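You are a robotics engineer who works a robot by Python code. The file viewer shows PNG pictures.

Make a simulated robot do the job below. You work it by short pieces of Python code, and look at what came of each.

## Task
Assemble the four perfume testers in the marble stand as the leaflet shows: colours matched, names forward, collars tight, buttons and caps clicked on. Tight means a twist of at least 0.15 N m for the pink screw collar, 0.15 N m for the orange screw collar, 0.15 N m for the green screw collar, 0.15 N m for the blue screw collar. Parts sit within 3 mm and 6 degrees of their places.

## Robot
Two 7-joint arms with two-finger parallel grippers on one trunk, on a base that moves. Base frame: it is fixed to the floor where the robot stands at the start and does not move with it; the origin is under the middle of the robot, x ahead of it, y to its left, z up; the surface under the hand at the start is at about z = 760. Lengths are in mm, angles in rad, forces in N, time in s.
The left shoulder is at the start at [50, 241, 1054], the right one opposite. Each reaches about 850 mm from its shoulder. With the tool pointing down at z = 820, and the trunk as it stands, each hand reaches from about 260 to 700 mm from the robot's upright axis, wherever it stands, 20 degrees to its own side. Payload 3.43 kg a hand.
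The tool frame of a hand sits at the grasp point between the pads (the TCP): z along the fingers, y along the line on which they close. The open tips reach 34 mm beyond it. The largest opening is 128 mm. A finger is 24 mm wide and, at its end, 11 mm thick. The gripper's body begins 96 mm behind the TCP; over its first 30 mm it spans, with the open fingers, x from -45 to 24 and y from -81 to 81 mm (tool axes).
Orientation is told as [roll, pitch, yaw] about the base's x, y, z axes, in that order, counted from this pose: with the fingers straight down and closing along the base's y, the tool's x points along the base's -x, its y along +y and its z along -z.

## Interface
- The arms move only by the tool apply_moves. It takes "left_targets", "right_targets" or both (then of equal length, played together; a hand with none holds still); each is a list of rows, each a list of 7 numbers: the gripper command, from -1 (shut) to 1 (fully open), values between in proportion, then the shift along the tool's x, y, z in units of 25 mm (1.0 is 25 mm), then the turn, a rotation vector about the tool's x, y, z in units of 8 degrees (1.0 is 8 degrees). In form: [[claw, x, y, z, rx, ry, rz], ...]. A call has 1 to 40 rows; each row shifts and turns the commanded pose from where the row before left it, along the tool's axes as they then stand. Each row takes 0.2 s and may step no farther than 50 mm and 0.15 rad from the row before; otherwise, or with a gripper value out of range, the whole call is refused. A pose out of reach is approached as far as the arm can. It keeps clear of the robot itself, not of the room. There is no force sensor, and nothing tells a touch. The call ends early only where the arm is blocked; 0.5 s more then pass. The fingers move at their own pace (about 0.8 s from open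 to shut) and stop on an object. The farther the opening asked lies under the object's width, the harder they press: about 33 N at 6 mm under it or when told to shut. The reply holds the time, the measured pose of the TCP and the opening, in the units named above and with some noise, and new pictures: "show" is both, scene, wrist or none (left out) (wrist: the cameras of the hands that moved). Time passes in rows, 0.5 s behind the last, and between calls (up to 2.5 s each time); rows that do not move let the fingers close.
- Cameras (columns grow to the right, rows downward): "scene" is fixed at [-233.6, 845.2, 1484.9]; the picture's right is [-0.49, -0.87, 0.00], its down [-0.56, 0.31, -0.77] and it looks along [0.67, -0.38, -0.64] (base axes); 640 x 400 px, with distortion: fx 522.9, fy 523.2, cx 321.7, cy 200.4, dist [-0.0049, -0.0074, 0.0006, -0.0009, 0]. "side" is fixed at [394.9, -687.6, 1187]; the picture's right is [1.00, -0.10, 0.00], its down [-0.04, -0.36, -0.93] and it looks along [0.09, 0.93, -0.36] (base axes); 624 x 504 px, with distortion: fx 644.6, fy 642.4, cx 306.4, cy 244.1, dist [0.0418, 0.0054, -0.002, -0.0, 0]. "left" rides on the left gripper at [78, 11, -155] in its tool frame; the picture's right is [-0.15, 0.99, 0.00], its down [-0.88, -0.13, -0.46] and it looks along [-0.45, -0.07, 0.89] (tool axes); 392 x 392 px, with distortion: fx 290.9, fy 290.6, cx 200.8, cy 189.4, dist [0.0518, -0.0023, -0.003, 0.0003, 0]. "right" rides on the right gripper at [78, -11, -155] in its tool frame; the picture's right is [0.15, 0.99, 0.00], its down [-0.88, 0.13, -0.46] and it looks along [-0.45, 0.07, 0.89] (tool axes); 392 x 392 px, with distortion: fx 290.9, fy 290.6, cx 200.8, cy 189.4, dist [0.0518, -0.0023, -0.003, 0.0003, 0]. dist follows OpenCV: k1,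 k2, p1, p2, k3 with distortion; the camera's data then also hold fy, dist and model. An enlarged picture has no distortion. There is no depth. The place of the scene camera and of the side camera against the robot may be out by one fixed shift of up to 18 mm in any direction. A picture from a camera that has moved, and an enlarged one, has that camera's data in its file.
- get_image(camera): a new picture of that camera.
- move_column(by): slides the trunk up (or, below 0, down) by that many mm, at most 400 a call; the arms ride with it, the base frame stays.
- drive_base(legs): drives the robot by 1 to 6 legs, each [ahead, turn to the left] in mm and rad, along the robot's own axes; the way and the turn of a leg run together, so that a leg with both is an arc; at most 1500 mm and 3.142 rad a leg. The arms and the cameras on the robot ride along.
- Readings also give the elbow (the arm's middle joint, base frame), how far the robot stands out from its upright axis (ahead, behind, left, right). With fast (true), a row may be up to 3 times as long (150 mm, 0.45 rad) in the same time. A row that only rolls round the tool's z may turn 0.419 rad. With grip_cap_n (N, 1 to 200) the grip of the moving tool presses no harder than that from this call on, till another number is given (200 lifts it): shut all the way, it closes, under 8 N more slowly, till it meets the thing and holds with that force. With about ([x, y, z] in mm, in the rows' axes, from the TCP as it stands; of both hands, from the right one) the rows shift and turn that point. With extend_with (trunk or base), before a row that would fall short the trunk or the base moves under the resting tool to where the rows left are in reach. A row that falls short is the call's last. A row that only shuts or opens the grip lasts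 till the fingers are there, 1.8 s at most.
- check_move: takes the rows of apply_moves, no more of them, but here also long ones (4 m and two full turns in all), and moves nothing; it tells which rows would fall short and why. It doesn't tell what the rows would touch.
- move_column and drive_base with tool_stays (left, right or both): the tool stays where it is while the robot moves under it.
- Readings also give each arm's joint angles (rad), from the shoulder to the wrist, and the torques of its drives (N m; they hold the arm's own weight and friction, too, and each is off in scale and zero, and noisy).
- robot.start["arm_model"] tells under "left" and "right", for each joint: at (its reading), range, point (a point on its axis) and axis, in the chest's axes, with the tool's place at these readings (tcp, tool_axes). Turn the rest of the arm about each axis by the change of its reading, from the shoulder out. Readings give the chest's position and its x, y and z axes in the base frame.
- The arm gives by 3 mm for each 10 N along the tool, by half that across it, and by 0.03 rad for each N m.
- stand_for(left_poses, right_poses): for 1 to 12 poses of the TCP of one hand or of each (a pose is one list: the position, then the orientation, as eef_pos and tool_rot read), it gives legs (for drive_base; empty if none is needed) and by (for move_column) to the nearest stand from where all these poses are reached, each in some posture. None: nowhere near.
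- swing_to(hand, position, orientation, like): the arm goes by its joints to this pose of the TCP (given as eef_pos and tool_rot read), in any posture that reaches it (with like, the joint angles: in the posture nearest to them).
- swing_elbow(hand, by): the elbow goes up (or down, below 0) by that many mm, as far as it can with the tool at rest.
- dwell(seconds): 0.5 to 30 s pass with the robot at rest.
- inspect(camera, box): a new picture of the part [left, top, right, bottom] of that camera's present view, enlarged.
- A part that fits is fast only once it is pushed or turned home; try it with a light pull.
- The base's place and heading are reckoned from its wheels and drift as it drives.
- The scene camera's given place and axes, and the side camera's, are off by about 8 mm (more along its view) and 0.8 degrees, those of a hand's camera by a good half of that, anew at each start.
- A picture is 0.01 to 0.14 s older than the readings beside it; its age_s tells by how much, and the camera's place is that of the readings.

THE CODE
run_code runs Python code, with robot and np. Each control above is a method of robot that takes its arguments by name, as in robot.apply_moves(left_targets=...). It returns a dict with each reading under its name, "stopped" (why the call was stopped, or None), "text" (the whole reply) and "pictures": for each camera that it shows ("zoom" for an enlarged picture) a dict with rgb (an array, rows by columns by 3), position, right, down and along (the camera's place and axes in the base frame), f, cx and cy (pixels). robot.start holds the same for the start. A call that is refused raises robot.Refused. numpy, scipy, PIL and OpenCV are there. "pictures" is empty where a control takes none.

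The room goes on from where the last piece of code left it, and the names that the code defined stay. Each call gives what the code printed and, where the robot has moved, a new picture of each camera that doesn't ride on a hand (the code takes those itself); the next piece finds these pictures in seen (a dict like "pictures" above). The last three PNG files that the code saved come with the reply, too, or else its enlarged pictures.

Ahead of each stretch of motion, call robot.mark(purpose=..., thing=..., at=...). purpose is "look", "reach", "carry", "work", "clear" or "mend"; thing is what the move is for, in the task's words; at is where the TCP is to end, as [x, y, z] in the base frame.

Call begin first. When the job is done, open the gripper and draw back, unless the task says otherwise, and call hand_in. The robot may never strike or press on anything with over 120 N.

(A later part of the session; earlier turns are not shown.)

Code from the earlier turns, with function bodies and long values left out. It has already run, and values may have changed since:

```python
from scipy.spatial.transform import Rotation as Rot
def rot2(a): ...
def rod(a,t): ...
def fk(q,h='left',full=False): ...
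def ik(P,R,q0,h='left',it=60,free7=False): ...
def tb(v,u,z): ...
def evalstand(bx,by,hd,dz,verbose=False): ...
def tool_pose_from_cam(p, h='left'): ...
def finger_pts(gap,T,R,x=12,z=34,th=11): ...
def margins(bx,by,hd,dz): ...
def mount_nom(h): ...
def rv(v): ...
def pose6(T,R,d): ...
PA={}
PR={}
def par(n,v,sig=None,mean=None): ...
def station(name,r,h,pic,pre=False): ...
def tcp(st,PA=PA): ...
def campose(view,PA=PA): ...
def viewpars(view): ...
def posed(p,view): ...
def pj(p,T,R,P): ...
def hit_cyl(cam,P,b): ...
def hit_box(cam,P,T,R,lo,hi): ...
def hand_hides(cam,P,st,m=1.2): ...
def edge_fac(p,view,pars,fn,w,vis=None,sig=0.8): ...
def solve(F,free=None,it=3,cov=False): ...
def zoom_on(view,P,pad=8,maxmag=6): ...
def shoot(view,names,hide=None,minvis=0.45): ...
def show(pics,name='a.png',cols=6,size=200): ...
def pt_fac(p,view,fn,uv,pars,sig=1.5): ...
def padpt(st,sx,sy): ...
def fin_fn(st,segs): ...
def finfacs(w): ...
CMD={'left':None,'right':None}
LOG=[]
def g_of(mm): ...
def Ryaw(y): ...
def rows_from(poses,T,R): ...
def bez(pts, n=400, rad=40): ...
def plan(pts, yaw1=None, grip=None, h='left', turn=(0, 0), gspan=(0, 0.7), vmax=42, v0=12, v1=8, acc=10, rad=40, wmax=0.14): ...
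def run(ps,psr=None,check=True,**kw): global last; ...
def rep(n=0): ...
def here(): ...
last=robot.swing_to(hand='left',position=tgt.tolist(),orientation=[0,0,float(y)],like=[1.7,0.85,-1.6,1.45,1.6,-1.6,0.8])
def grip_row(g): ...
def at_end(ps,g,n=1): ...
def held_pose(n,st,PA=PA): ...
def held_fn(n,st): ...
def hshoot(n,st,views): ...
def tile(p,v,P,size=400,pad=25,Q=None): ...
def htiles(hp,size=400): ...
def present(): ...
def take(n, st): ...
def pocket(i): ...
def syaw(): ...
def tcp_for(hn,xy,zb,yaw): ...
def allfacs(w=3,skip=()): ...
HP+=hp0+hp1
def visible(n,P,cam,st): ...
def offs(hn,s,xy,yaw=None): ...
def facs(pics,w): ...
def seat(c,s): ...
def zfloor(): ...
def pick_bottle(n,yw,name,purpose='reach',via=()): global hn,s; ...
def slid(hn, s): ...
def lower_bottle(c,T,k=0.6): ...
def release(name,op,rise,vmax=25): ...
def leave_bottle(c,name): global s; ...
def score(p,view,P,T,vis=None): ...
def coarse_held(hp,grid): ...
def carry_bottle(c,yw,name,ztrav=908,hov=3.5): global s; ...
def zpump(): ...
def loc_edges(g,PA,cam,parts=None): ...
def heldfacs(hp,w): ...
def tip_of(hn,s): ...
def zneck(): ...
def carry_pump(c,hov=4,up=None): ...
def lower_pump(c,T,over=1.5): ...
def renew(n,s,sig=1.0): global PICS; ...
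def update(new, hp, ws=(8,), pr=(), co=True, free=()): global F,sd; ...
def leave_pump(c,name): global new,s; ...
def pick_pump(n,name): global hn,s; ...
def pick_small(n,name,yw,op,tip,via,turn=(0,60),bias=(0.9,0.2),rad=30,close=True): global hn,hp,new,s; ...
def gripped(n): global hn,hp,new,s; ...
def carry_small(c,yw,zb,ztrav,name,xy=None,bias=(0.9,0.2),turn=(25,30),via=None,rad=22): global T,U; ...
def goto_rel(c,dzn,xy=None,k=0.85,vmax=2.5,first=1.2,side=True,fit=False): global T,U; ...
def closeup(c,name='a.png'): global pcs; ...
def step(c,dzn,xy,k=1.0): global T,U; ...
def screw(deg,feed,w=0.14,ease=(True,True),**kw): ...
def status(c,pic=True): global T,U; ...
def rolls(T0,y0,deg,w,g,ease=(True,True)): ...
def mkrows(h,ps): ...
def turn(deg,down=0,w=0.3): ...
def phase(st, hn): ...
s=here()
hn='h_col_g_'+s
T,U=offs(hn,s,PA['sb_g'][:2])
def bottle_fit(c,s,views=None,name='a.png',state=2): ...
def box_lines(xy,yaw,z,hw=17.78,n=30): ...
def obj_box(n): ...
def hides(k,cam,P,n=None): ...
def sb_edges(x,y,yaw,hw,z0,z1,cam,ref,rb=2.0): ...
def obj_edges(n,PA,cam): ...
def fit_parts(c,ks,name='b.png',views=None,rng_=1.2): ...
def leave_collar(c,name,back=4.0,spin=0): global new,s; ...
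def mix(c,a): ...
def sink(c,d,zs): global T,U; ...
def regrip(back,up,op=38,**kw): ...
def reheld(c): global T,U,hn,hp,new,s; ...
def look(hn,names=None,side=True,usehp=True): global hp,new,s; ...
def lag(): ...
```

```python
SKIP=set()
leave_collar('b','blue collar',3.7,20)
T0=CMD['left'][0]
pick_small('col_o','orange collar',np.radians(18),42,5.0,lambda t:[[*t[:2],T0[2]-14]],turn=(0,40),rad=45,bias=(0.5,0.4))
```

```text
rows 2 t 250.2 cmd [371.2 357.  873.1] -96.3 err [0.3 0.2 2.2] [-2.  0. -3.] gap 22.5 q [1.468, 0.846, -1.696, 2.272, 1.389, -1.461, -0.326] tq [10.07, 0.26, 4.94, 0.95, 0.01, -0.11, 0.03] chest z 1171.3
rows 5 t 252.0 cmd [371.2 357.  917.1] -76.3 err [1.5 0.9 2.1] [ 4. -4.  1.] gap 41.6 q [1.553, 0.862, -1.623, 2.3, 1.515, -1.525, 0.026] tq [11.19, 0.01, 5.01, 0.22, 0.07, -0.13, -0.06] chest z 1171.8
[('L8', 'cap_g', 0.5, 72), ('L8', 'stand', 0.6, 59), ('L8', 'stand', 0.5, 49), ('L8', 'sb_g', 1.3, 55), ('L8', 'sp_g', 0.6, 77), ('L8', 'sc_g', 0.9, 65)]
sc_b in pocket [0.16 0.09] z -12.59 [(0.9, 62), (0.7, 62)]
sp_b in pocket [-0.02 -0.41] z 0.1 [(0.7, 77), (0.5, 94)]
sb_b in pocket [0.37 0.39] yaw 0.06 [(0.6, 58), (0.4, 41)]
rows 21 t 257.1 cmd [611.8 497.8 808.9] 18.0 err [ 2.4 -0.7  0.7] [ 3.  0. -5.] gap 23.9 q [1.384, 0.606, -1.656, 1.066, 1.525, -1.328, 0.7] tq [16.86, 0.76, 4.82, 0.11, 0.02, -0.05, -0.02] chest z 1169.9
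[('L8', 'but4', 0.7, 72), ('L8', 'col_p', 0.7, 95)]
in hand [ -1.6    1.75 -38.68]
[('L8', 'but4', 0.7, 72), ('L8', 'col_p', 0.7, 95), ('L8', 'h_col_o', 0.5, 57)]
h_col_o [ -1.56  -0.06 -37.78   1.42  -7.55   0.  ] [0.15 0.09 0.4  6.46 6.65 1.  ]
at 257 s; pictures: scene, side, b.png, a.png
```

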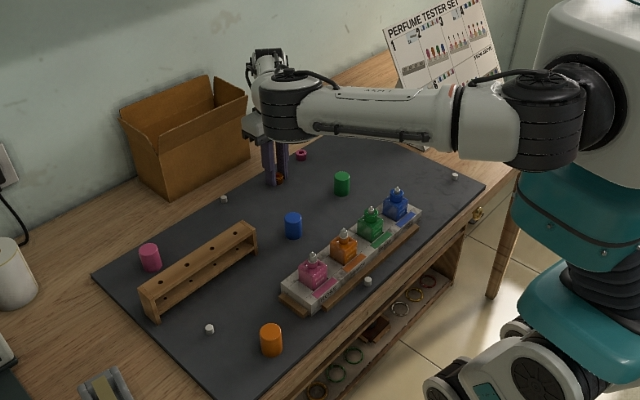

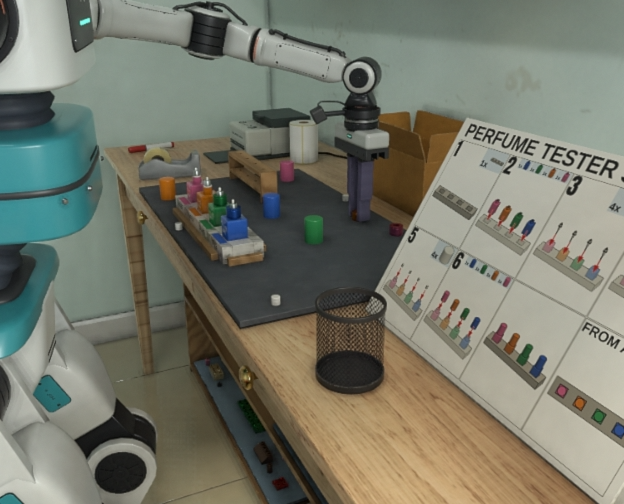

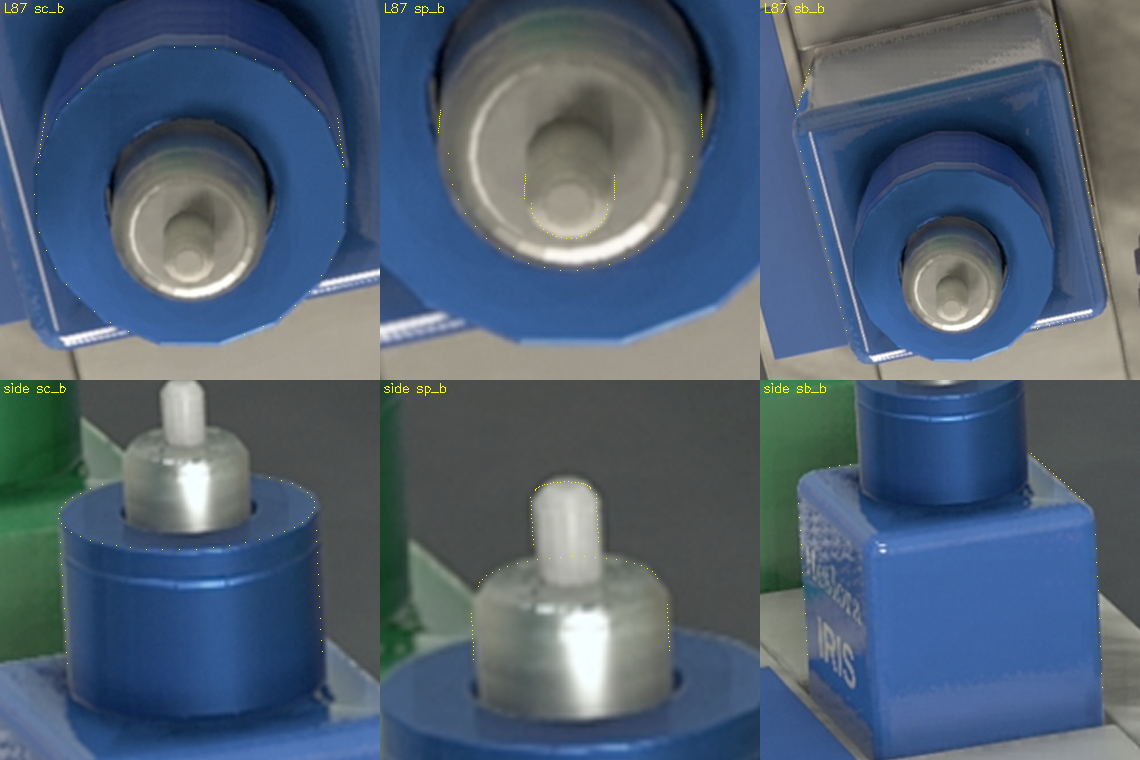

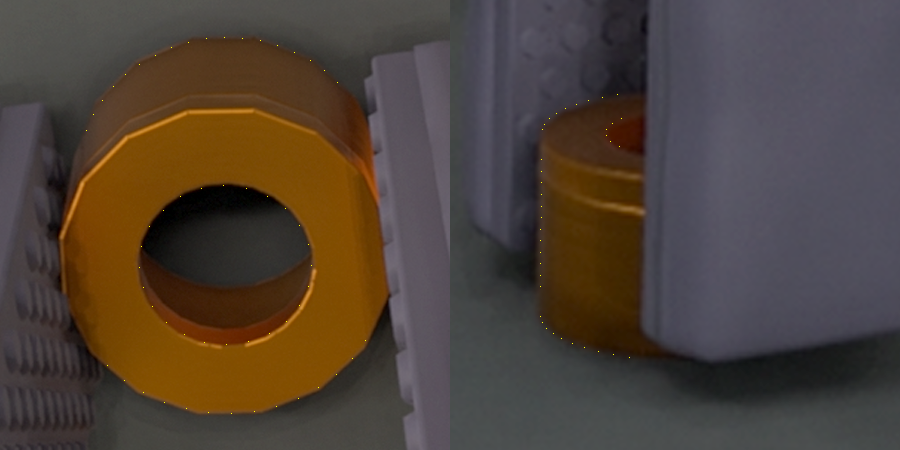

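```python
carry_small('o',np.radians(114),zneck()+3.6,886,'orange collar',xy=mix('o',0.5),bias=(1.1,0.2),turn=(55,35))
print('vs neck',rot2(-syaw())@(T[:2]-mix('o',0)),'vs pump',rot2(-syaw())@(T[:2]-mix('o',1))); closeup('o')
```

```text
rows 22 t 261.8 cmd [323.5 506.8 888.9] 114.0 err [0.6 0.2 1.6] [ 1. -1. -4.] gap 23.9 q [1.431, 1.478, -1.621, 2.398, 1.421, -1.452, 2.833] tq [6.12, 0.55, 4.55, 0.82, 0.11, -0.01, 0.05] chest z 1172.9
[('L8', 'but2', 0.8, 72), ('L8', 'cap_b', 0.7, 72), ('L8', 'stand', 0.6, 41), ('L8', 'sb_p', 0.3, 34), ('L8', 'sb_o', 1.1, 33), ('L8', 'sb_g', 1.3, 46), ('L8', 'sp_g', 0.7, 68), ('L8', 'sc_g', 1.0, 46), ('L8', 'h_col_o', 0.9, 55), ('si', 'h_col_o', 0.6, 63)]
bottom [325.3  506.09 851.85] offset (v,u) [0.21 0.5 ] tilt mrad [-4.   6.8] yaw err deg None tcp-cmd [1.05 0.94 1.08]
[ -1.76  -0.06 -38.09  -0.46   7.18  -0.  ] above neck 3.766316637361797
vs neck [0.49 0.48] vs pump [-0.06  0.53]
at 262 s; pictures: scene, side, a.png
```

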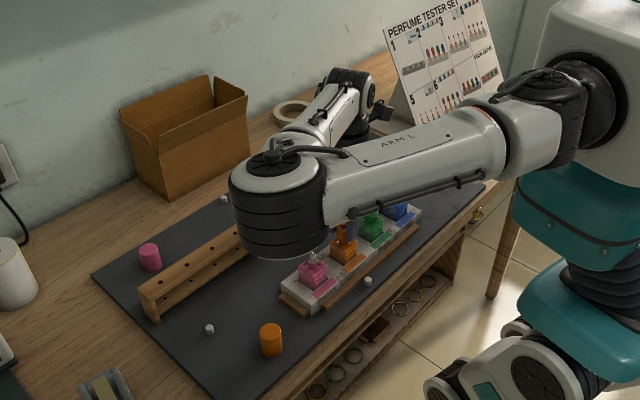

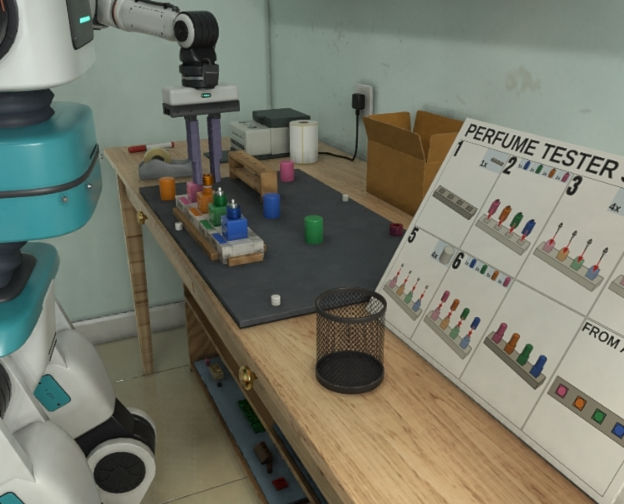

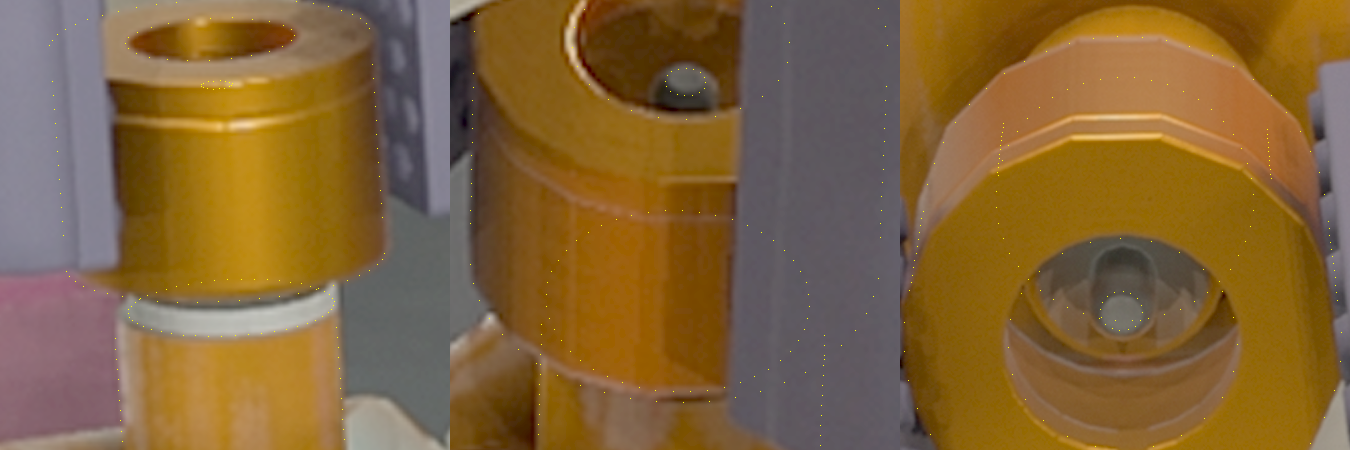

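```python
step('o',0.8,mix('o',0.4),0.8); closeup('o')
```

```text
rows 2 t 262.5 cmd [323.4 506.3 885.9] 114.0 err [1.9 0.4 2.6] [ 1.  1. -4.] gap 23.9 q [1.424, 1.471, -1.627, 2.396, 1.41, -1.445, 2.838] tq [5.37, 0.75, 3.98, 0.74, -0.05, 0.07, 0.01] chest z 1172.9
[('L9', 'but2', 0.8, 72), ('L9', 'cap_b', 0.7, 72), ('L9', 'stand', 0.6, 40), ('L9', 'sb_p', 0.3, 34), ('L9', 'sb_o', 1.3, 25), ('L9', 'sb_g', 1.3, 52), ('L9', 'sp_g', 0.3, 55), ('L9', 'sc_g', 1.1, 48)]
bottom [325.84 504.65 848.99] offset (v,u) [ 0.56 -1.06] tilt mrad [-4.3  7.4] yaw err deg None tcp-cmd [ 1.66 -0.04  1.18]
above neck 0.91 vs pump [ 0.01 -1.01]
at 262 s; pictures: scene, side, a.png
```

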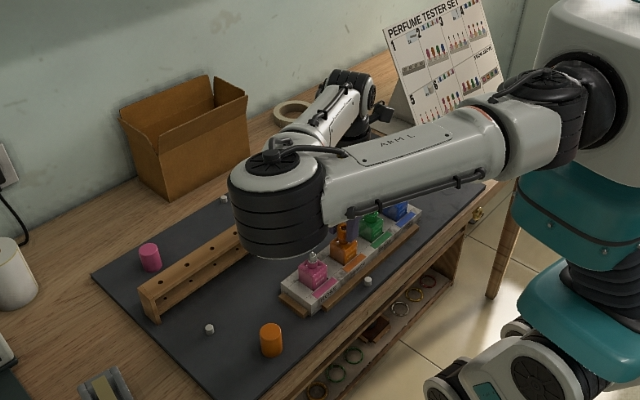

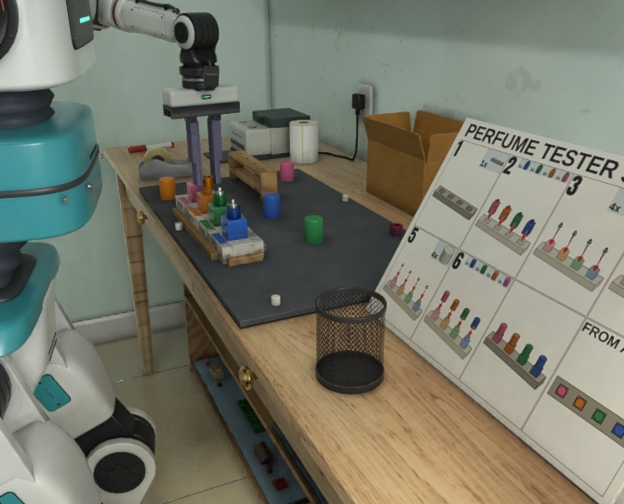

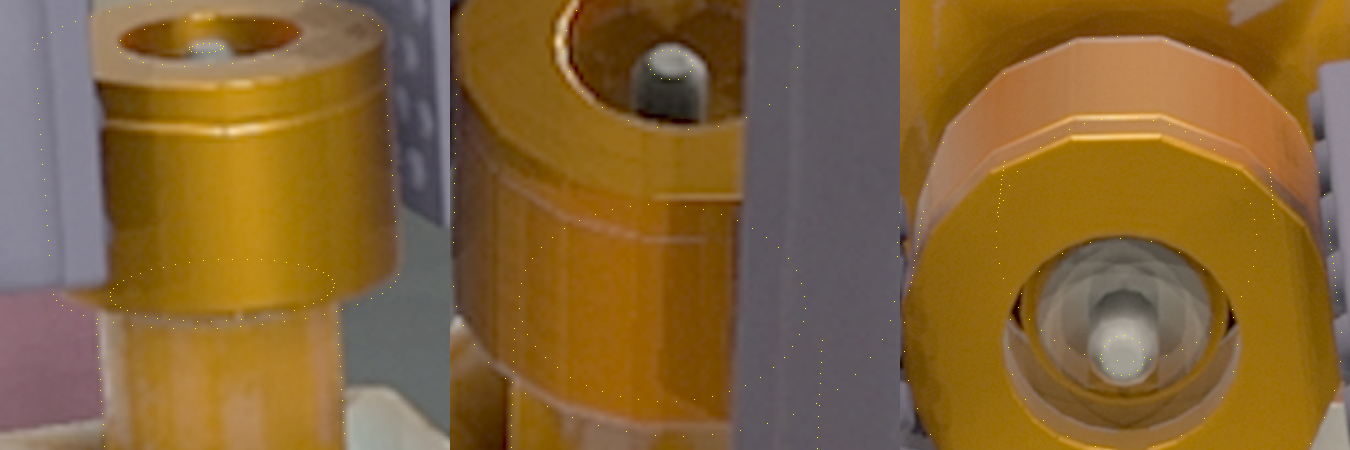

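```python
z=sink('o',[-0.3,0.75],(0.4,)); closeup('o')
```

```text
rows 1 t 262.8 cmd [322.9 506.9 885.5] 114.0 err [1.8 0.4 2.7] [ 1.  1. -4.] gap 23.9 q [1.422, 1.477, -1.627, 2.395, 1.412, -1.443, 2.833] tq [5.4, 1.31, 4.5, 0.72, 0.08, 0.05, -0.03] chest z 1172.9
[('L9', 'but2', 0.8, 70), ('L9', 'cap_b', 0.6, 72), ('L9', 'stand', 0.6, 41), ('L9', 'sb_p', 0.3, 33), ('L9', 'sb_o', 1.1, 28), ('L9', 'sb_g', 1.3, 47), ('L9', 'sp_g', 0.7, 68), ('L9', 'sc_g', 1.0, 48)]
bottom [325.46 506.03 848.93] offset (v,u) [0.62 0.36] tilt mrad [-4.6  7.6] yaw err deg None tcp-cmd [1.79 0.72 1.52]
above neck 0.85
at 263 s; pictures: scene, side, a.png
```

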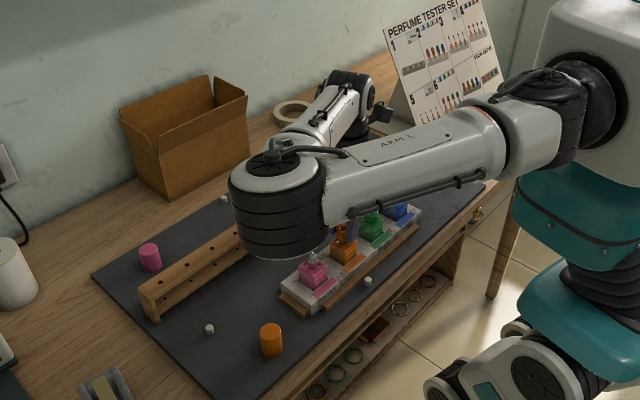

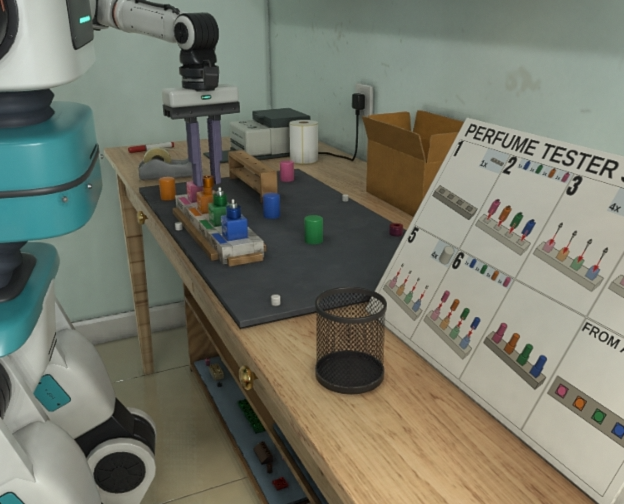

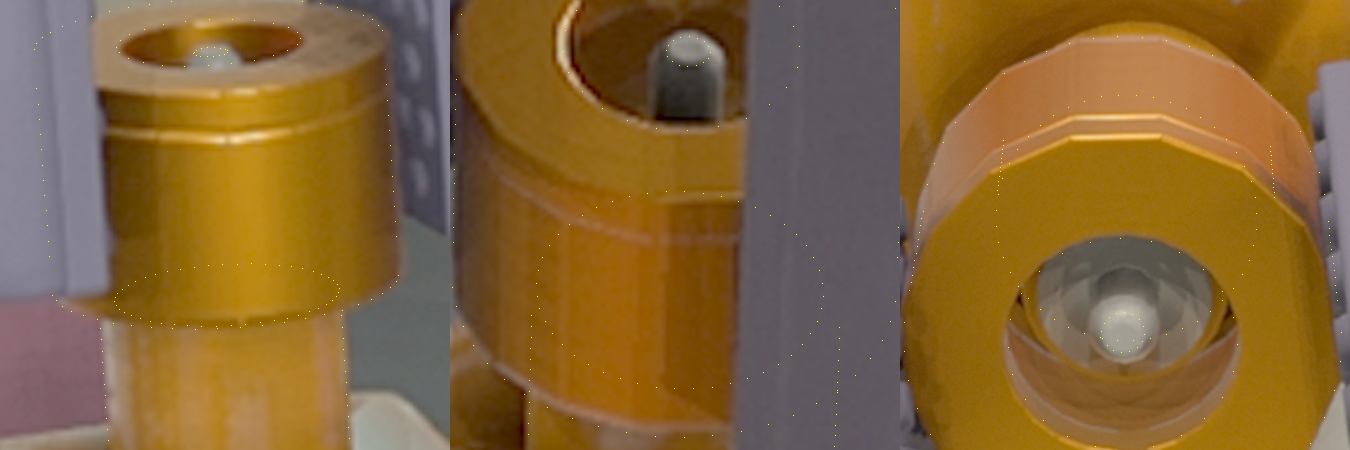

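```python
z=sink('o',[-0.35,0.0],(0.5,1.8,3.3,4.8))
if z<-2.6: z=sink('o',-0.5*(rot2(-syaw())@(T[:2]-mix('o',0.3))),np.linspace(0,z+9.6,5)[1:])
closeup('o')
print(robot.check_move(left_targets=[[-1,0,0,0,0,0,2.1]]*3,about=[1.7,0,0])['text'])
```

```text
rows 4 t 264.0 cmd [322.5 506.8 880.7] 114.0 err [1.1 1.1 1.9] [ 1.  1. -4.] gap 23.9 q [1.408, 1.473, -1.634, 2.391, 1.393, -1.429, 2.834] tq [5.45, 0.81, 4.31, 0.7, -0.07, 0.05, 0.01] chest z 1172.9
[('L9', 'but2', 0.8, 71), ('L9', 'cap_b', 0.6, 72), ('L9', 'stand', 0.6, 41), ('L9', 'sb_o', 1.2, 22), ('L9', 'sb_g', 0.9, 36), ('L9', 'sp_g', 0.6, 65), ('L9', 'sp_o', 0.6, 37), ('L9', 'sc_g', 1.0, 51)]
bottom [325.52 505.86 843.22] offset (v,u) [0.63 0.19] tilt mrad [-4.6  7.6] yaw err deg None tcp-cmd [2.18 0.67 0.61]
above neck -4.86
rows 4 t 264.9 cmd [322.3 506.7 876. ] 114.0 err [2.8 1.1 2.6] [ 1. -1. -4.] gap 23.9 q [1.401, 1.468, -1.639, 2.389, 1.382, -1.422, 2.84] tq [4.3, 0.71, 3.87, 0.88, 0.14, 0.16, -0.07] chest z 1173.0
[('L9', 'but2', 0.8, 71), ('L9', 'cap_b', 0.6, 72), ('L9', 'stand', 0.6, 42), ('L9', 'sb_o', 1.3, 11), ('L9', 'sb_g', 1.0, 34), ('L9', 'sp_g', 0.4, 62), ('L9', 'sp_o', 0.7, 45), ('L9', 'sc_g', 1.0, 48)]
bottom [325.25 505.61 839.97] offset (v,u) [0.29 0.03] tilt mrad [-4.3  6.1] yaw err deg None tcp-cmd [2.11 0.52 2.1 ]
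above neck -8.11
every row is in reach
at 265 s; pictures: scene, side, a.png
```

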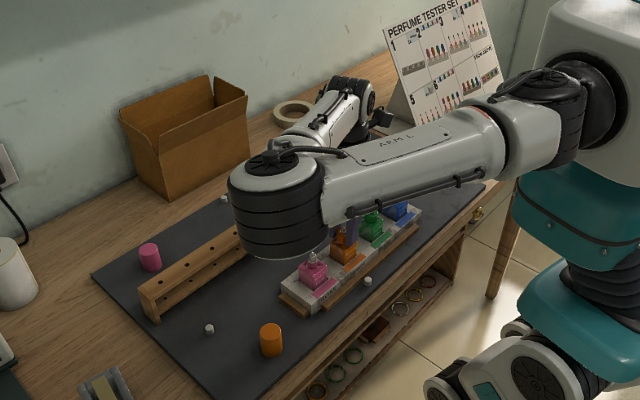

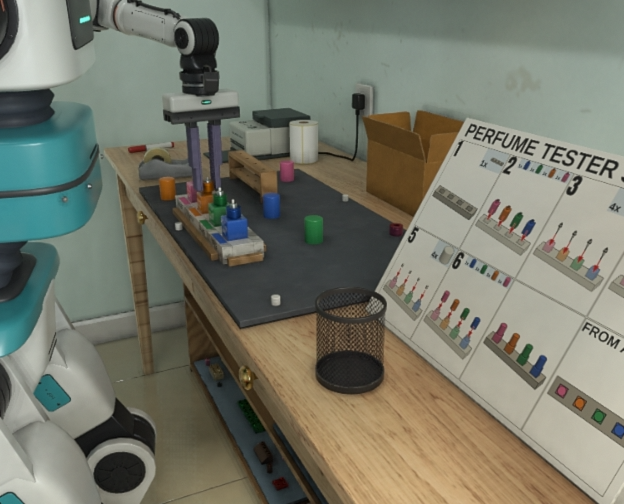

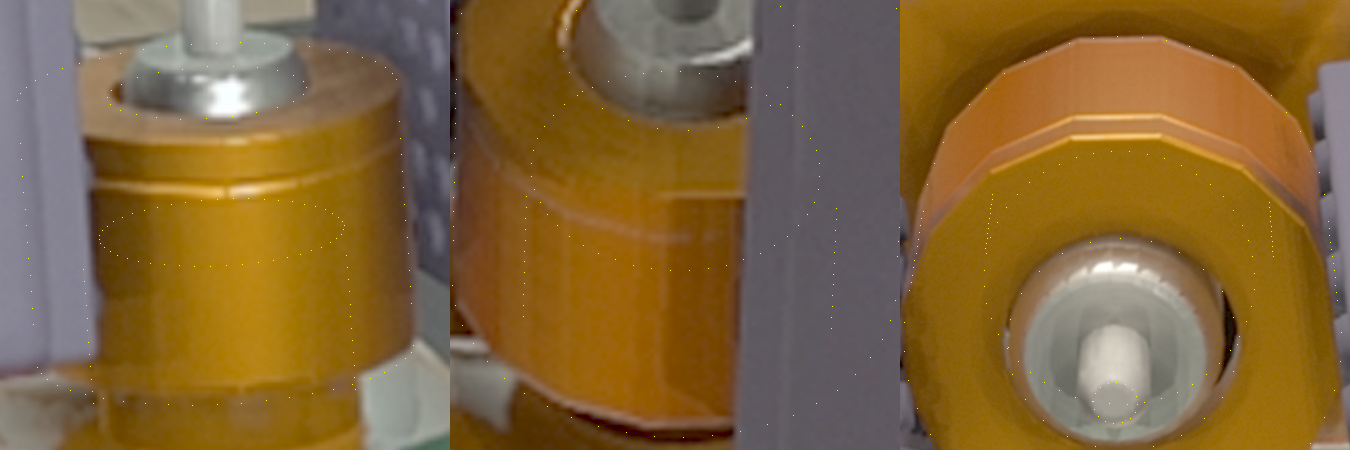

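```python
def turn_about(deg,down,w=0.3):
    global last
    T0,y0=CMD['left']; h=np.r_[PA[hn][:2],0]; Rz=lambda a:Rot.from_euler('z',a).as_matrix()
    ys=[p[1] for p in rolls(T0,y0,-deg,w,-1)]; dy=-np.diff([y0]+ys)
    rows=[[-1,0,0,down/25,0,0,0]]+[[-1,0,0,0,0,0,float(np.degrees(a)/8)] for a in dy]; ab=[float(-h[0]),float(h[1]),0.0]
    c=robot.check_move(left_targets=rows,about=ab)['text']
    if c!='every row is in reach': raise RuntimeError(c)
    try: r=robot.apply_moves(left_targets=rows,about=ab)
    except robot.Refused as e:
        print('refused',e); return screw(deg,down)
    last=r; LOG.append(r); CMD['left']=(T0+Rz(y0)@h-Rz(ys[-1])@h-[0,0,down],ys[-1]); rep(len(rows))
    if r['stopped']: raise RuntimeError(r['stopped'])
def screw_home(c,name):
    global SKIP
    SKIP={'sp_'+c,'sb_'+c}
    robot.mark(purpose='work',thing=name,at=[*PA['sb_'+c][:2],873])
    turn_about(325,1.0); status(c,False)
    assert T[2]-zneck()<-8.7
    for k in range(2):
        regrip(325,max(0,lag())); reheld(c); turn_about(325,1.7); status(c,False)
        assert last['left_joint torques'][6]>-0.2
    regrip(300,max(0,lag())); reheld(c); turn_about(130,1.0); status(c,False); tot=1105
    while last['left_joint torques'][6]>-0.285 and tot<1150:
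        turn(8,0,0.14); tot+=8; print(tot)
    status(c)
screw_home('o','orange collar')
```

```text
rows 21 t 269.5 cmd [321.6 505.9 875. ] -211.0 err [ 2.1 -0.4  2.2] [-2.  0. -6.] gap 23.9 q [1.403, 1.47, -1.651, 2.395, 1.375, -1.417, -2.831] tq [5.01, 1.68, 4.21, 1.41, 0.14, 0.06, -0.04] chest z 1173.3
[('L9', 'cap_b', 0.8, 72), ('L9', 'stand', 0.9, 27), ('L9', 'stand', 0.7, 37), ('L9', 'stand', 0.6, 47), ('L9', 'sb_g', 0.8, 55), ('L9', 'sp_g', 1.0, 49), ('L9', 'sc_g', 0.8, 48)]
bottom [325.02 505.26 838.89] offset (v,u) [-0.04 -0.23] tilt mrad [-7.9  2.1] yaw err deg None tcp-cmd [1.85 0.14 2.02]
above neck -9.19 tq7 -0.04
rows 19 t 274.4 cmd [323.1 505.1 876.2] 114.0 err [1.5 0.3 1.1] [-1. -2. -4.] gap 24.0 q [1.302, 1.463, -1.546, 2.389, 1.372, -1.428, 2.843] tq [5.69, 1.6, 4.26, 1.16, 0.1, 0.0, -0.06] chest z 1174.4
[('L9', 'but2', 0.8, 71), ('L9', 'cap_b', 0.6, 72), ('L9', 'stand', 0.8, 41), ('L9', 'sb_g', 1.1, 45), ('L9', 'sp_g', 0.5, 61), ('L9', 'sc_g', 0.9, 53)]
[('L9', 'but2', 0.8, 71), ('L9', 'cap_b', 0.6, 72), ('L9', 'stand', 0.9, 41), ('L9', 'sb_g', 1.2, 48), ('L9', 'sp_g', 0.3, 53), ('L9', 'sc_g', 0.9, 55), ('L9', 'h_col_o_L95', 0.5, 38), ('si', 'h_col_o_L95', 0.5, 44)]
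h_col_o_L95 [ -0.17  -0.07 -38.23  -3.45   3.68   0.  ] [0.08 0.06 0.17 5.07 5.76 1.  ]
bottom [324.94 505.4  838.95] offset (v,u) [-0.07 -0.07] tilt mrad [-5.7  1.9] yaw err deg None tcp-cmd [1.66 0.45 1.01]
above neck -9.13
rows 21 t 279.0 cmd [323.1 505.  874.5] -211.0 err [2.5 0.3 2.5] [ -3.  -5. -10.] gap 24.0 q [1.23, 1.454, -1.48, 2.386, 1.361, -1.435, -2.833] tq [6.27, 1.81, 4.79, 0.86, 0.01, 0.36, -0.03] chest z 1175.7
[('L9', 'cap_b', 0.9, 72), ('L9', 'stand', 0.9, 27), ('L9', 'stand', 0.7, 35), ('L9', 'stand', 0.5, 47), ('L9', 'sb_g', 0.9, 53), ('L9', 'sp_g', 1.0, 77), ('L9', 'sc_g', 1.4, 54)]
bottom [325.23 505.38 838.05] offset (v,u) [ 0.2  -0.18] tilt mrad [-2.8 -4.8] yaw err deg None tcp-cmd [2.07 0.29 1.8 ]
above neck -10.03 tq7 -0.03
rows 19 t 284.1 cmd [323.2 504.9 875.5] 114.0 err [ 3.  -1.1  1.7] [ 0.  1. -6.] gap 23.1 q [1.052, 1.459, -1.297, 2.391, 1.353, -1.445, 2.838] tq [5.68, 4.03, 4.15, 1.46, 0.13, 0.01, 0.0] chest z 1176.2
[('L9', 'but2', 0.8, 71), ('L9', 'cap_b', 0.6, 72), ('L9', 'stand', 0.8, 40), ('L9', 'sb_g', 1.4, 61), ('L9', 'sp_g', 0.8, 59), ('L9', 'sc_g', 0.8, 54)]
[('L9', 'but2', 0.8, 71), ('L9', 'cap_b', 0.6, 72), ('L9', 'stand', 0.8, 40), ('L9', 'sb_g', 1.2, 51), ('L9', 'sp_g', 0.5, 59), ('L9', 'sc_g', 0.8, 53), ('L9', 'h_col_o_L97', 0.5, 32), ('si', 'h_col_o_L97', 0.7, 28)]
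h_col_o_L97 [  0.57  -0.09 -39.11  -2.07   1.54   0.  ] [0.07 0.07 0.17 5.2  5.88 1.  ]
bottom [324.86 505.57 837.61] offset (v,u) [-0.09  0.12] tilt mrad [-6.8  1.8] yaw err deg None tcp-cmd [1.6  0.12 1.24]
above neck -10.47
rows 21 t 288.7 cmd [323.5 505.1 873.8] -211.0 err [2.7 0.5 2.5] [  0.   3. -14.] gap 22.6 q [1.159, 1.456, -1.41, 2.382, 1.356, -1.433, -2.841] tq [4.78, 2.58, 3.88, 1.09, 0.02, 0.07, -0.06] chest z 1176.1
[('L9', 'cap_b', 0.7, 72), ('L9', 'stand', 0.9, 35), ('L9', 'stand', 0.7, 47), ('L9', 'sb_g', 0.8, 50), ('L9', 'sp_g', 1.3, 73), ('L9', 'sc_g', 1.4, 55)]
bottom [325.63 505.44 836.45] offset (v,u) [ 0.6  -0.25] tilt mrad [-3.  1.] yaw err deg None tcp-cmd [2.51 0.01 1.79]
above neck -11.63 tq7 -0.06
rows 18 t 293.6 cmd [323.1 505.5 874.8] 89.0 err [1.5 0.3 1.3] [-7.  0. -3.] gap 23.9 q [1.056, 1.461, -1.319, 2.388, 1.339, -1.429, 2.402] tq [5.45, 4.3, 3.91, 1.45, 0.08, -0.19, -0.06] chest z 1180.8
[('L9', 'but2', 0.8, 72), ('L9', 'cap_b', 0.7, 72), ('L9', 'stand', 0.6, 30), ('L9', 'stand', 0.5, 29), ('L9', 'stand', 0.5, 49), ('L9', 'sb_g', 0.7, 60), ('L9', 'sp_g', 0.8, 80), ('L9', 'sc_g', 0.9, 62)]
[('L9', 'but2', 0.8, 72), ('L9', 'cap_b', 0.7, 72), ('L9', 'stand', 0.6, 30), ('L9', 'stand', 0.5, 29), ('L9', 'stand', 0.5, 49), ('L9', 'sb_g', 0.7, 60), ('L9', 'sp_g', 0.8, 80), ('L9', 'sc_g', 0.9, 63), ('L9', 'h_col_o_L99', 0.6, 32), ('si', 'h_col_o_L99', 0.6, 42)]
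h_col_o_L99 [ -0.45  -0.03 -39.19   0.87  -1.55  -0.  ] [0.07 0.06 0.15 4.87 5.47 1.  ]
bottom [325.03 505.44 836.05] offset (v,u) [ 0.03 -0.06] tilt mrad [-6.7 -0.8] yaw err deg None tcp-cmd [1.62 0.42 0.47]
above neck -12.03
rows 10 t 296.0 cmd [323.5 504.8 873.8] -41.0 err [3.  1.5 1.5] [ 6. -1. -4.] gap 24.1 q [1.012, 1.452, -1.272, 2.384, 1.335, -1.442, 0.136] tq [5.64, 3.24, 3.95, 2.07, 0.67, 0.12, -0.17] chest z 1180.8
[('L1', 'but2', 0.8, 72), ('L1', 'cap_b', 0.7, 72), ('L1', 'stand', 0.7, 62), ('L1', 'stand', 0.6, 40), ('L1', 'sb_p', 0.8, 86), ('L1', 'sb_g', 0.5, 21), ('L1', 'sp_p', 0.8, 95)]
bottom [325.63 506.03 836.26] offset (v,u) [0.78 0.32] tilt mrad [-5.3 -1.3] yaw err deg None tcp-cmd [2.38 0.92 1.68]
above neck -11.82 tq7 -0.17
rows 2 t 296.7 cmd [323.5 504.8 873.8] -49.0 err [3.1 1.1 1.3] [ 5.  1. -6.] gap 23.8 q [1.011, 1.45, -1.271, 2.384, 1.335, -1.443, -0.007] tq [4.51, 3.93, 3.66, 1.47, 0.15, 0.1, -0.08] chest z 1180.8
1113
rows 2 t 297.4 cmd [323.5 504.8 873.8] -57.0 err [2.1 0.6 1.3] [ 3. -4. -6.] gap 22.7 q [1.007, 1.452, -1.267, 2.382, 1.339, -1.44, -0.147] tq [4.35, 2.87, 3.4, 1.81, 0.24, 0.12, -0.17] chest z 1180.8
1121
rows 2 t 298.2 cmd [323.5 504.8 873.8] -65.0 err [1.9 0.6 1.3] [1. 0. 7.] gap 22.7 q [1.004, 1.452, -1.264, 2.382, 1.337, -1.442, -0.276] tq [4.56, 3.36, 3.65, 1.62, 0.19, 0.08, -0.47] chest z 1180.8
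1129
[('L1', 'but2', 0.9, 70), ('L1', 'cap_b', 0.5, 72), ('L1', 'stand', 0.4, 48), ('L1', 'stand', 0.5, 32), ('L1', 'sb_p', 1.0, 52), ('L1', 'sp_p', 1.0, 71)]
bottom [325.39 505.34 835.97] offset (v,u) [ 0.34 -0.27] tilt mrad [-4.9 -0.2] yaw err deg None tcp-cmd [2.01 0.12 1.39]
above neck -12.11 tq7 -0.47
at 298 s; pictures: scene, side, a.png
```

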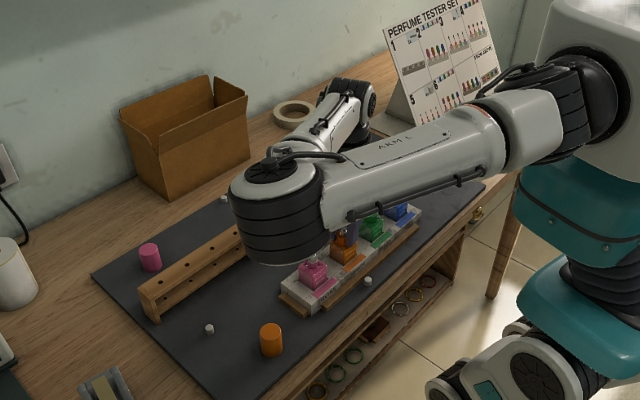

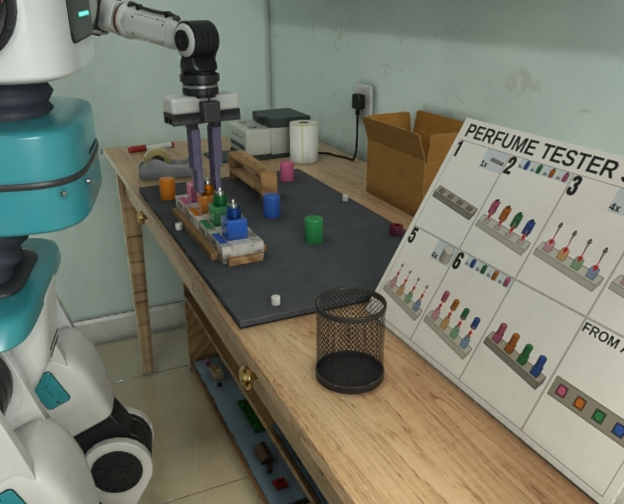

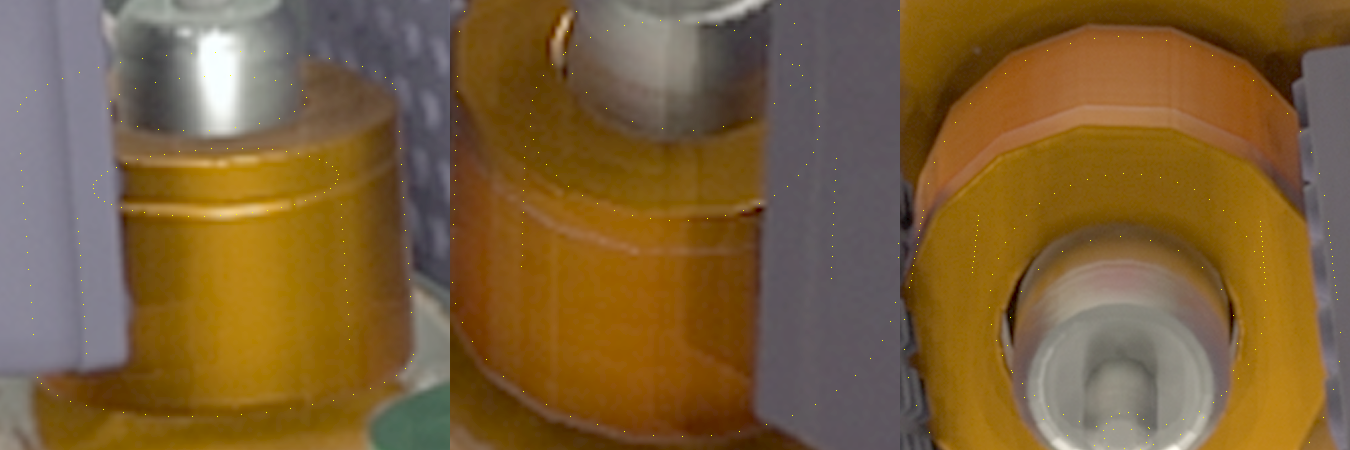

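```python
SKIP=set()
leave_collar('o','orange collar',3.9,15)
T0=CMD['left'][0]
pick_small('col_p','pink collar',np.radians(18),42,5.0,lambda t:[[*t[:2],T0[2]-20]],turn=(0,60),rad=55,bias=(1.3,-0.2))
```

```text
rows 2 t 298.9 cmd [323.5 504.8 873.8] -61.1 err [1.5 0.4 1.6] [  2.  -1. -10.] gap 22.7 q [1.002, 1.45, -1.262, 2.388, 1.333, -1.443, -0.216] tq [5.2, 4.03, 4.1, 1.31, -0.07, -0.22, 0.04] chest z 1180.8
rows 5 t 300.7 cmd [323.5 504.8 917.8] -46.1 err [2.2 0.2 1.9] [-1. -3. -7.] gap 41.6 q [1.082, 1.47, -1.164, 2.409, 1.48, -1.552, 0.035] tq [6.15, 4.03, 4.39, 0.52, 0.06, 0.04, 0.03] chest z 1180.8
[('L1', 'but2', 0.7, 72), ('L1', 'cap_b', 0.6, 72), ('L1', 'stand', 0.5, 73), ('L1', 'stand', 0.7, 49), ('L1', 'sb_p', 0.9, 92), ('L1', 'sb_g', 1.1, 24), ('L1', 'sp_g', 0.8, 87), ('L1', 'sp_p', 0.6, 94), ('L1', 'sc_g', 0.9, 35)]
sc_o in pocket [-0.32 -0.15] z -12.8 [(0.6, 69), (0.7, 62)]
sp_o in pocket [-0.25 -0.52] z -0.02 [(0.6, 82), (0.4, 91)]
sb_o in pocket [-0.49 -0.37] yaw -0.11 [(0.6, 45), (0.4, 20)]
rows 19 t 305.3 cmd [665.3 408.5 808.9] 18.0 err [ 0.8 -2.   1.6] [  2.   2. -14.] gap 22.5 q [1.246, 0.223, -1.213, 0.665, 1.157, -1.491, 0.618] tq [18.49, 0.44, 3.16, 2.3, 0.01, -0.05, 0.0] chest z 1170.9
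[]
in hand [  1.11   1.02 -39.2 ]
[('L1', 'h_col_p', 0.6, 52)]
h_col_p [  0.36  -0.02 -38.51   3.89 -16.49   0.  ] [0.16 0.1  0.41 7.01 6.63 1.  ]
at 305 s; pictures: scene, side, b.png, a.png
```

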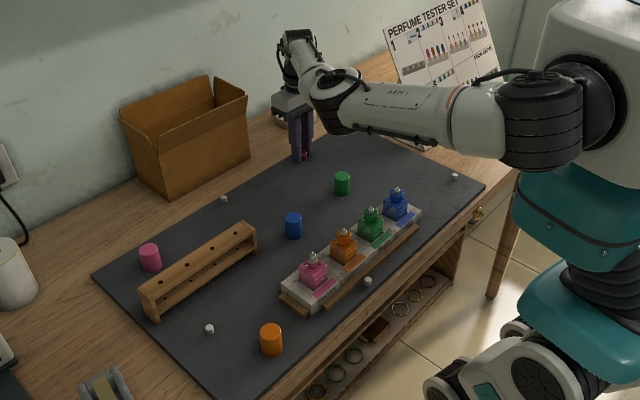

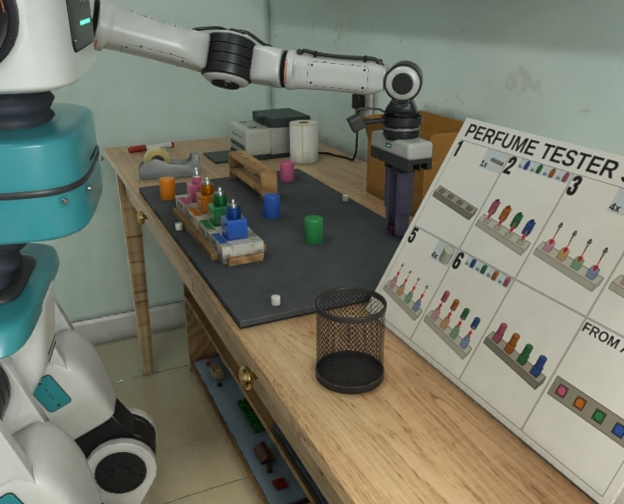

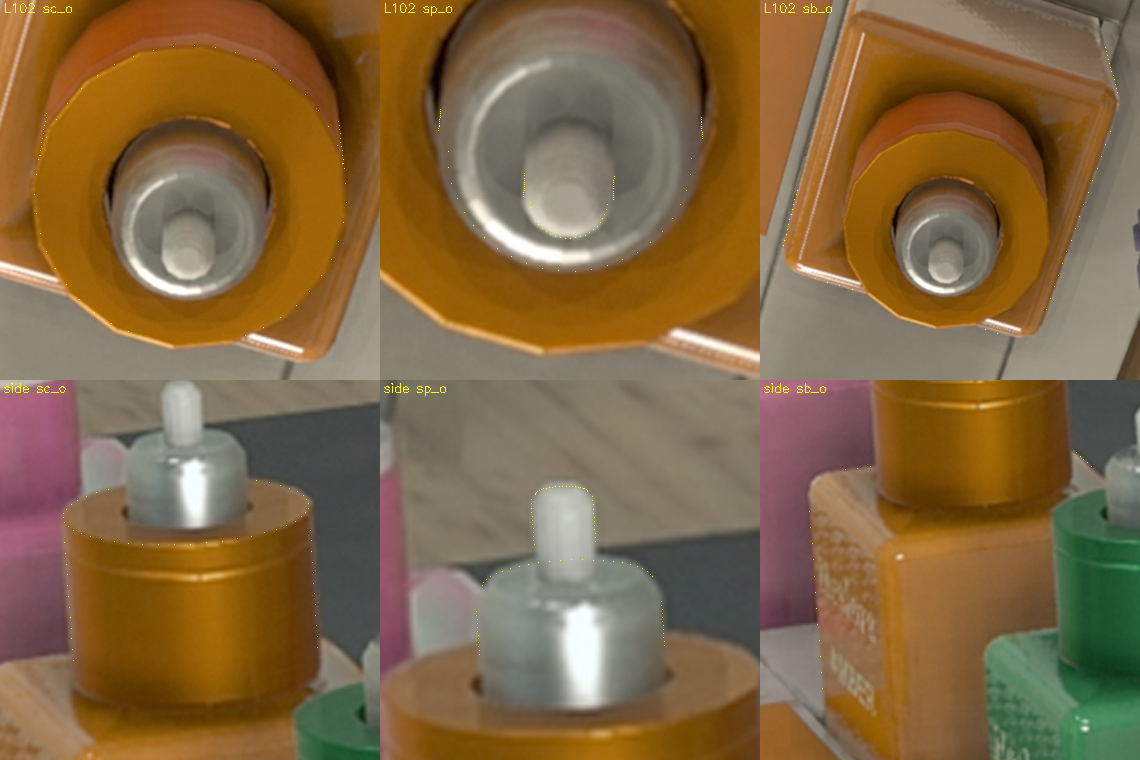

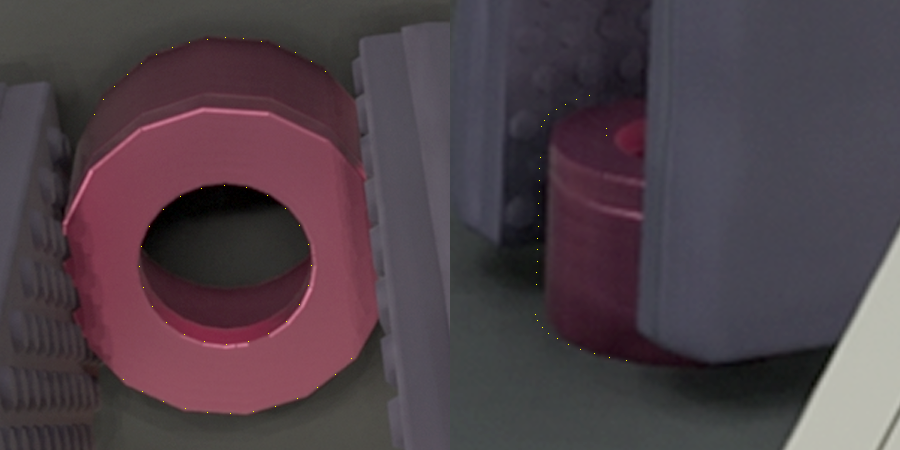

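```python
CMD['left']=(CMD['left'][0]+[1.0,0.2,0],CMD['left'][1]-0.009)
HP[:]=[p for p in HP if p[2]!=hn or p[1]!='side']; PR[hn]=(np.array([0.8,0,-39.0,0,0,0]),np.array([1,.15,.8,10,10,1])); PA[hn][3:]=0
carry_small('p',np.radians(130),zneck()+3.6,886,'pink collar',xy=mix('p',0.5),bias=(0.7,0.0),turn=(60,35))
print('vs neck',rot2(-syaw())@(T[:2]-mix('p',0)),'vs pump',rot2(-syaw())@(T[:2]-mix('p',1))); closeup('p')
```

```text
rows 25 t 310.8 cmd [301.4 580.3 889.6] 130.0 err [-0.1 -3.1 -0.5] [-3.  3. -4.] gap 22.5 q [0.771, 1.752, -1.028, 2.344, 1.489, -1.302, 2.822] tq [3.9, 7.2, 4.52, 0.43, 0.1, -0.07, -0.06] chest z 1170.8
[('L1', 'but2', 0.7, 71), ('L1', 'cap_o', 0.7, 26), ('L1', 'stand', 0.5, 38), ('L1', 'stand', 0.6, 66), ('L1', 'sb_p', 0.9, 22), ('L1', 'sb_o', 1.0, 64), ('L1', 'sp_o', 0.9, 50), ('L1', 'sc_o', 1.0, 66), ('L1', 'h_col_p', 0.6, 51), ('si', 'h_col_p', 0.5, 48)]
bottom [301.18 576.8  850.84] offset (v,u) [-1.87 -3.38] tilt mrad [ 1.5 -4.1] yaw err deg None tcp-cmd [-0.43 -3.52 -0.71]
[ -0.06  -0.04 -38.05   1.07  -4.93   0.  ] above neck 2.756199710769124
vs neck [-1.91 -3.68] vs pump [-1.83 -3.08]
at 311 s; pictures: scene, side, a.png
```

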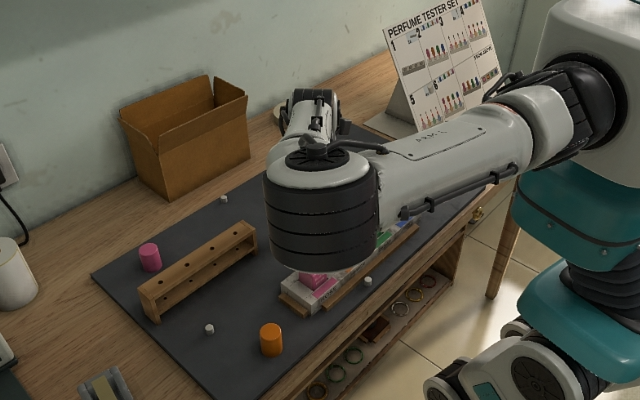

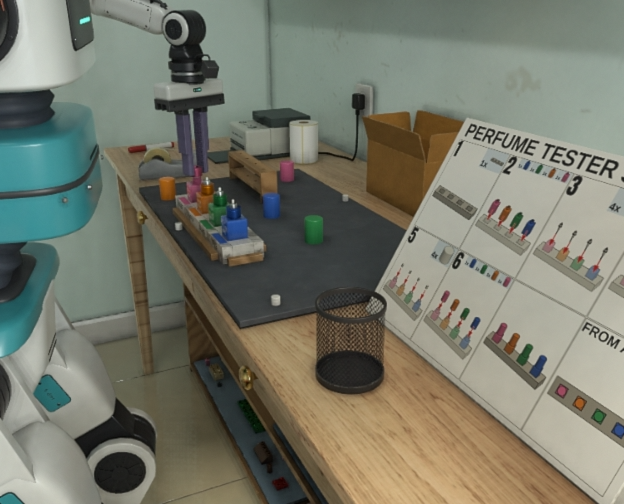

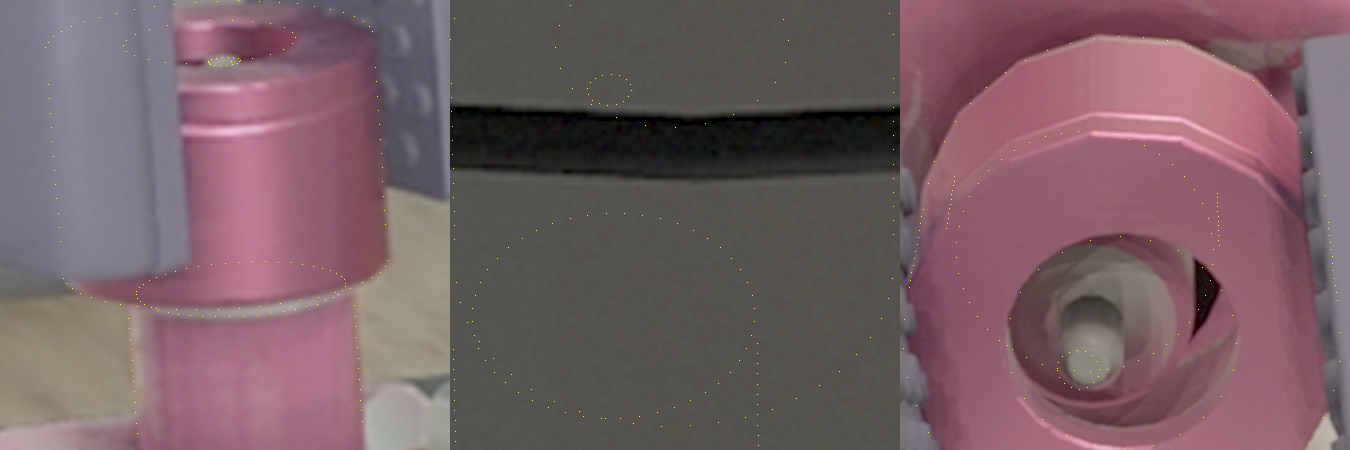

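```python
T0=CMD['left'][0]; d=0.92*(mix('p',0.5)-T[:2]); y=CMD['left'][1]
run([(T0+[*(d*0.6),0.3],y,-1),(T0+[*d,0],y,-1)])
SKIP={'sp_p','sb_p'}; look(hn,usehp=True); T,U=offs(hn,s,PA['sb_p'][:2]); print('above neck',round(T[2]-zneck(),2),'vs pump',rot2(-syaw())@(T[:2]-mix('p',1))); closeup('p')
```

```text
rows 2 t 311.5 cmd [302.1 583.8 889.6] 130.0 err [ 0.9 -2.5  0.4] [-3.  3. -4.] gap 22.5 q [0.771, 1.758, -1.028, 2.33, 1.496, -1.299, 2.805] tq [3.63, 7.27, 4.36, 0.83, 0.01, 0.06, -0.05] chest z 1170.8
[('L1', 'but2', 0.8, 72), ('L1', 'cap_o', 0.5, 29), ('L1', 'stand', 0.9, 37), ('L1', 'stand', 0.8, 67), ('L1', 'sb_o', 0.9, 56), ('L1', 'sp_o', 0.7, 71), ('L1', 'sc_o', 0.9, 47), ('L1', 'h_col_p', 0.8, 50), ('si', 'h_col_p', 0.6, 48)]
bottom [302.25 580.9  851.15] offset (v,u) [ 0.37 -0.1 ] tilt mrad [ 4.1 -5.3] yaw err deg None tcp-cmd [ 0.03 -2.88 -0.33]
above neck 3.07 vs pump [0.44 0.51]
at 312 s; pictures: scene, side, a.png
```

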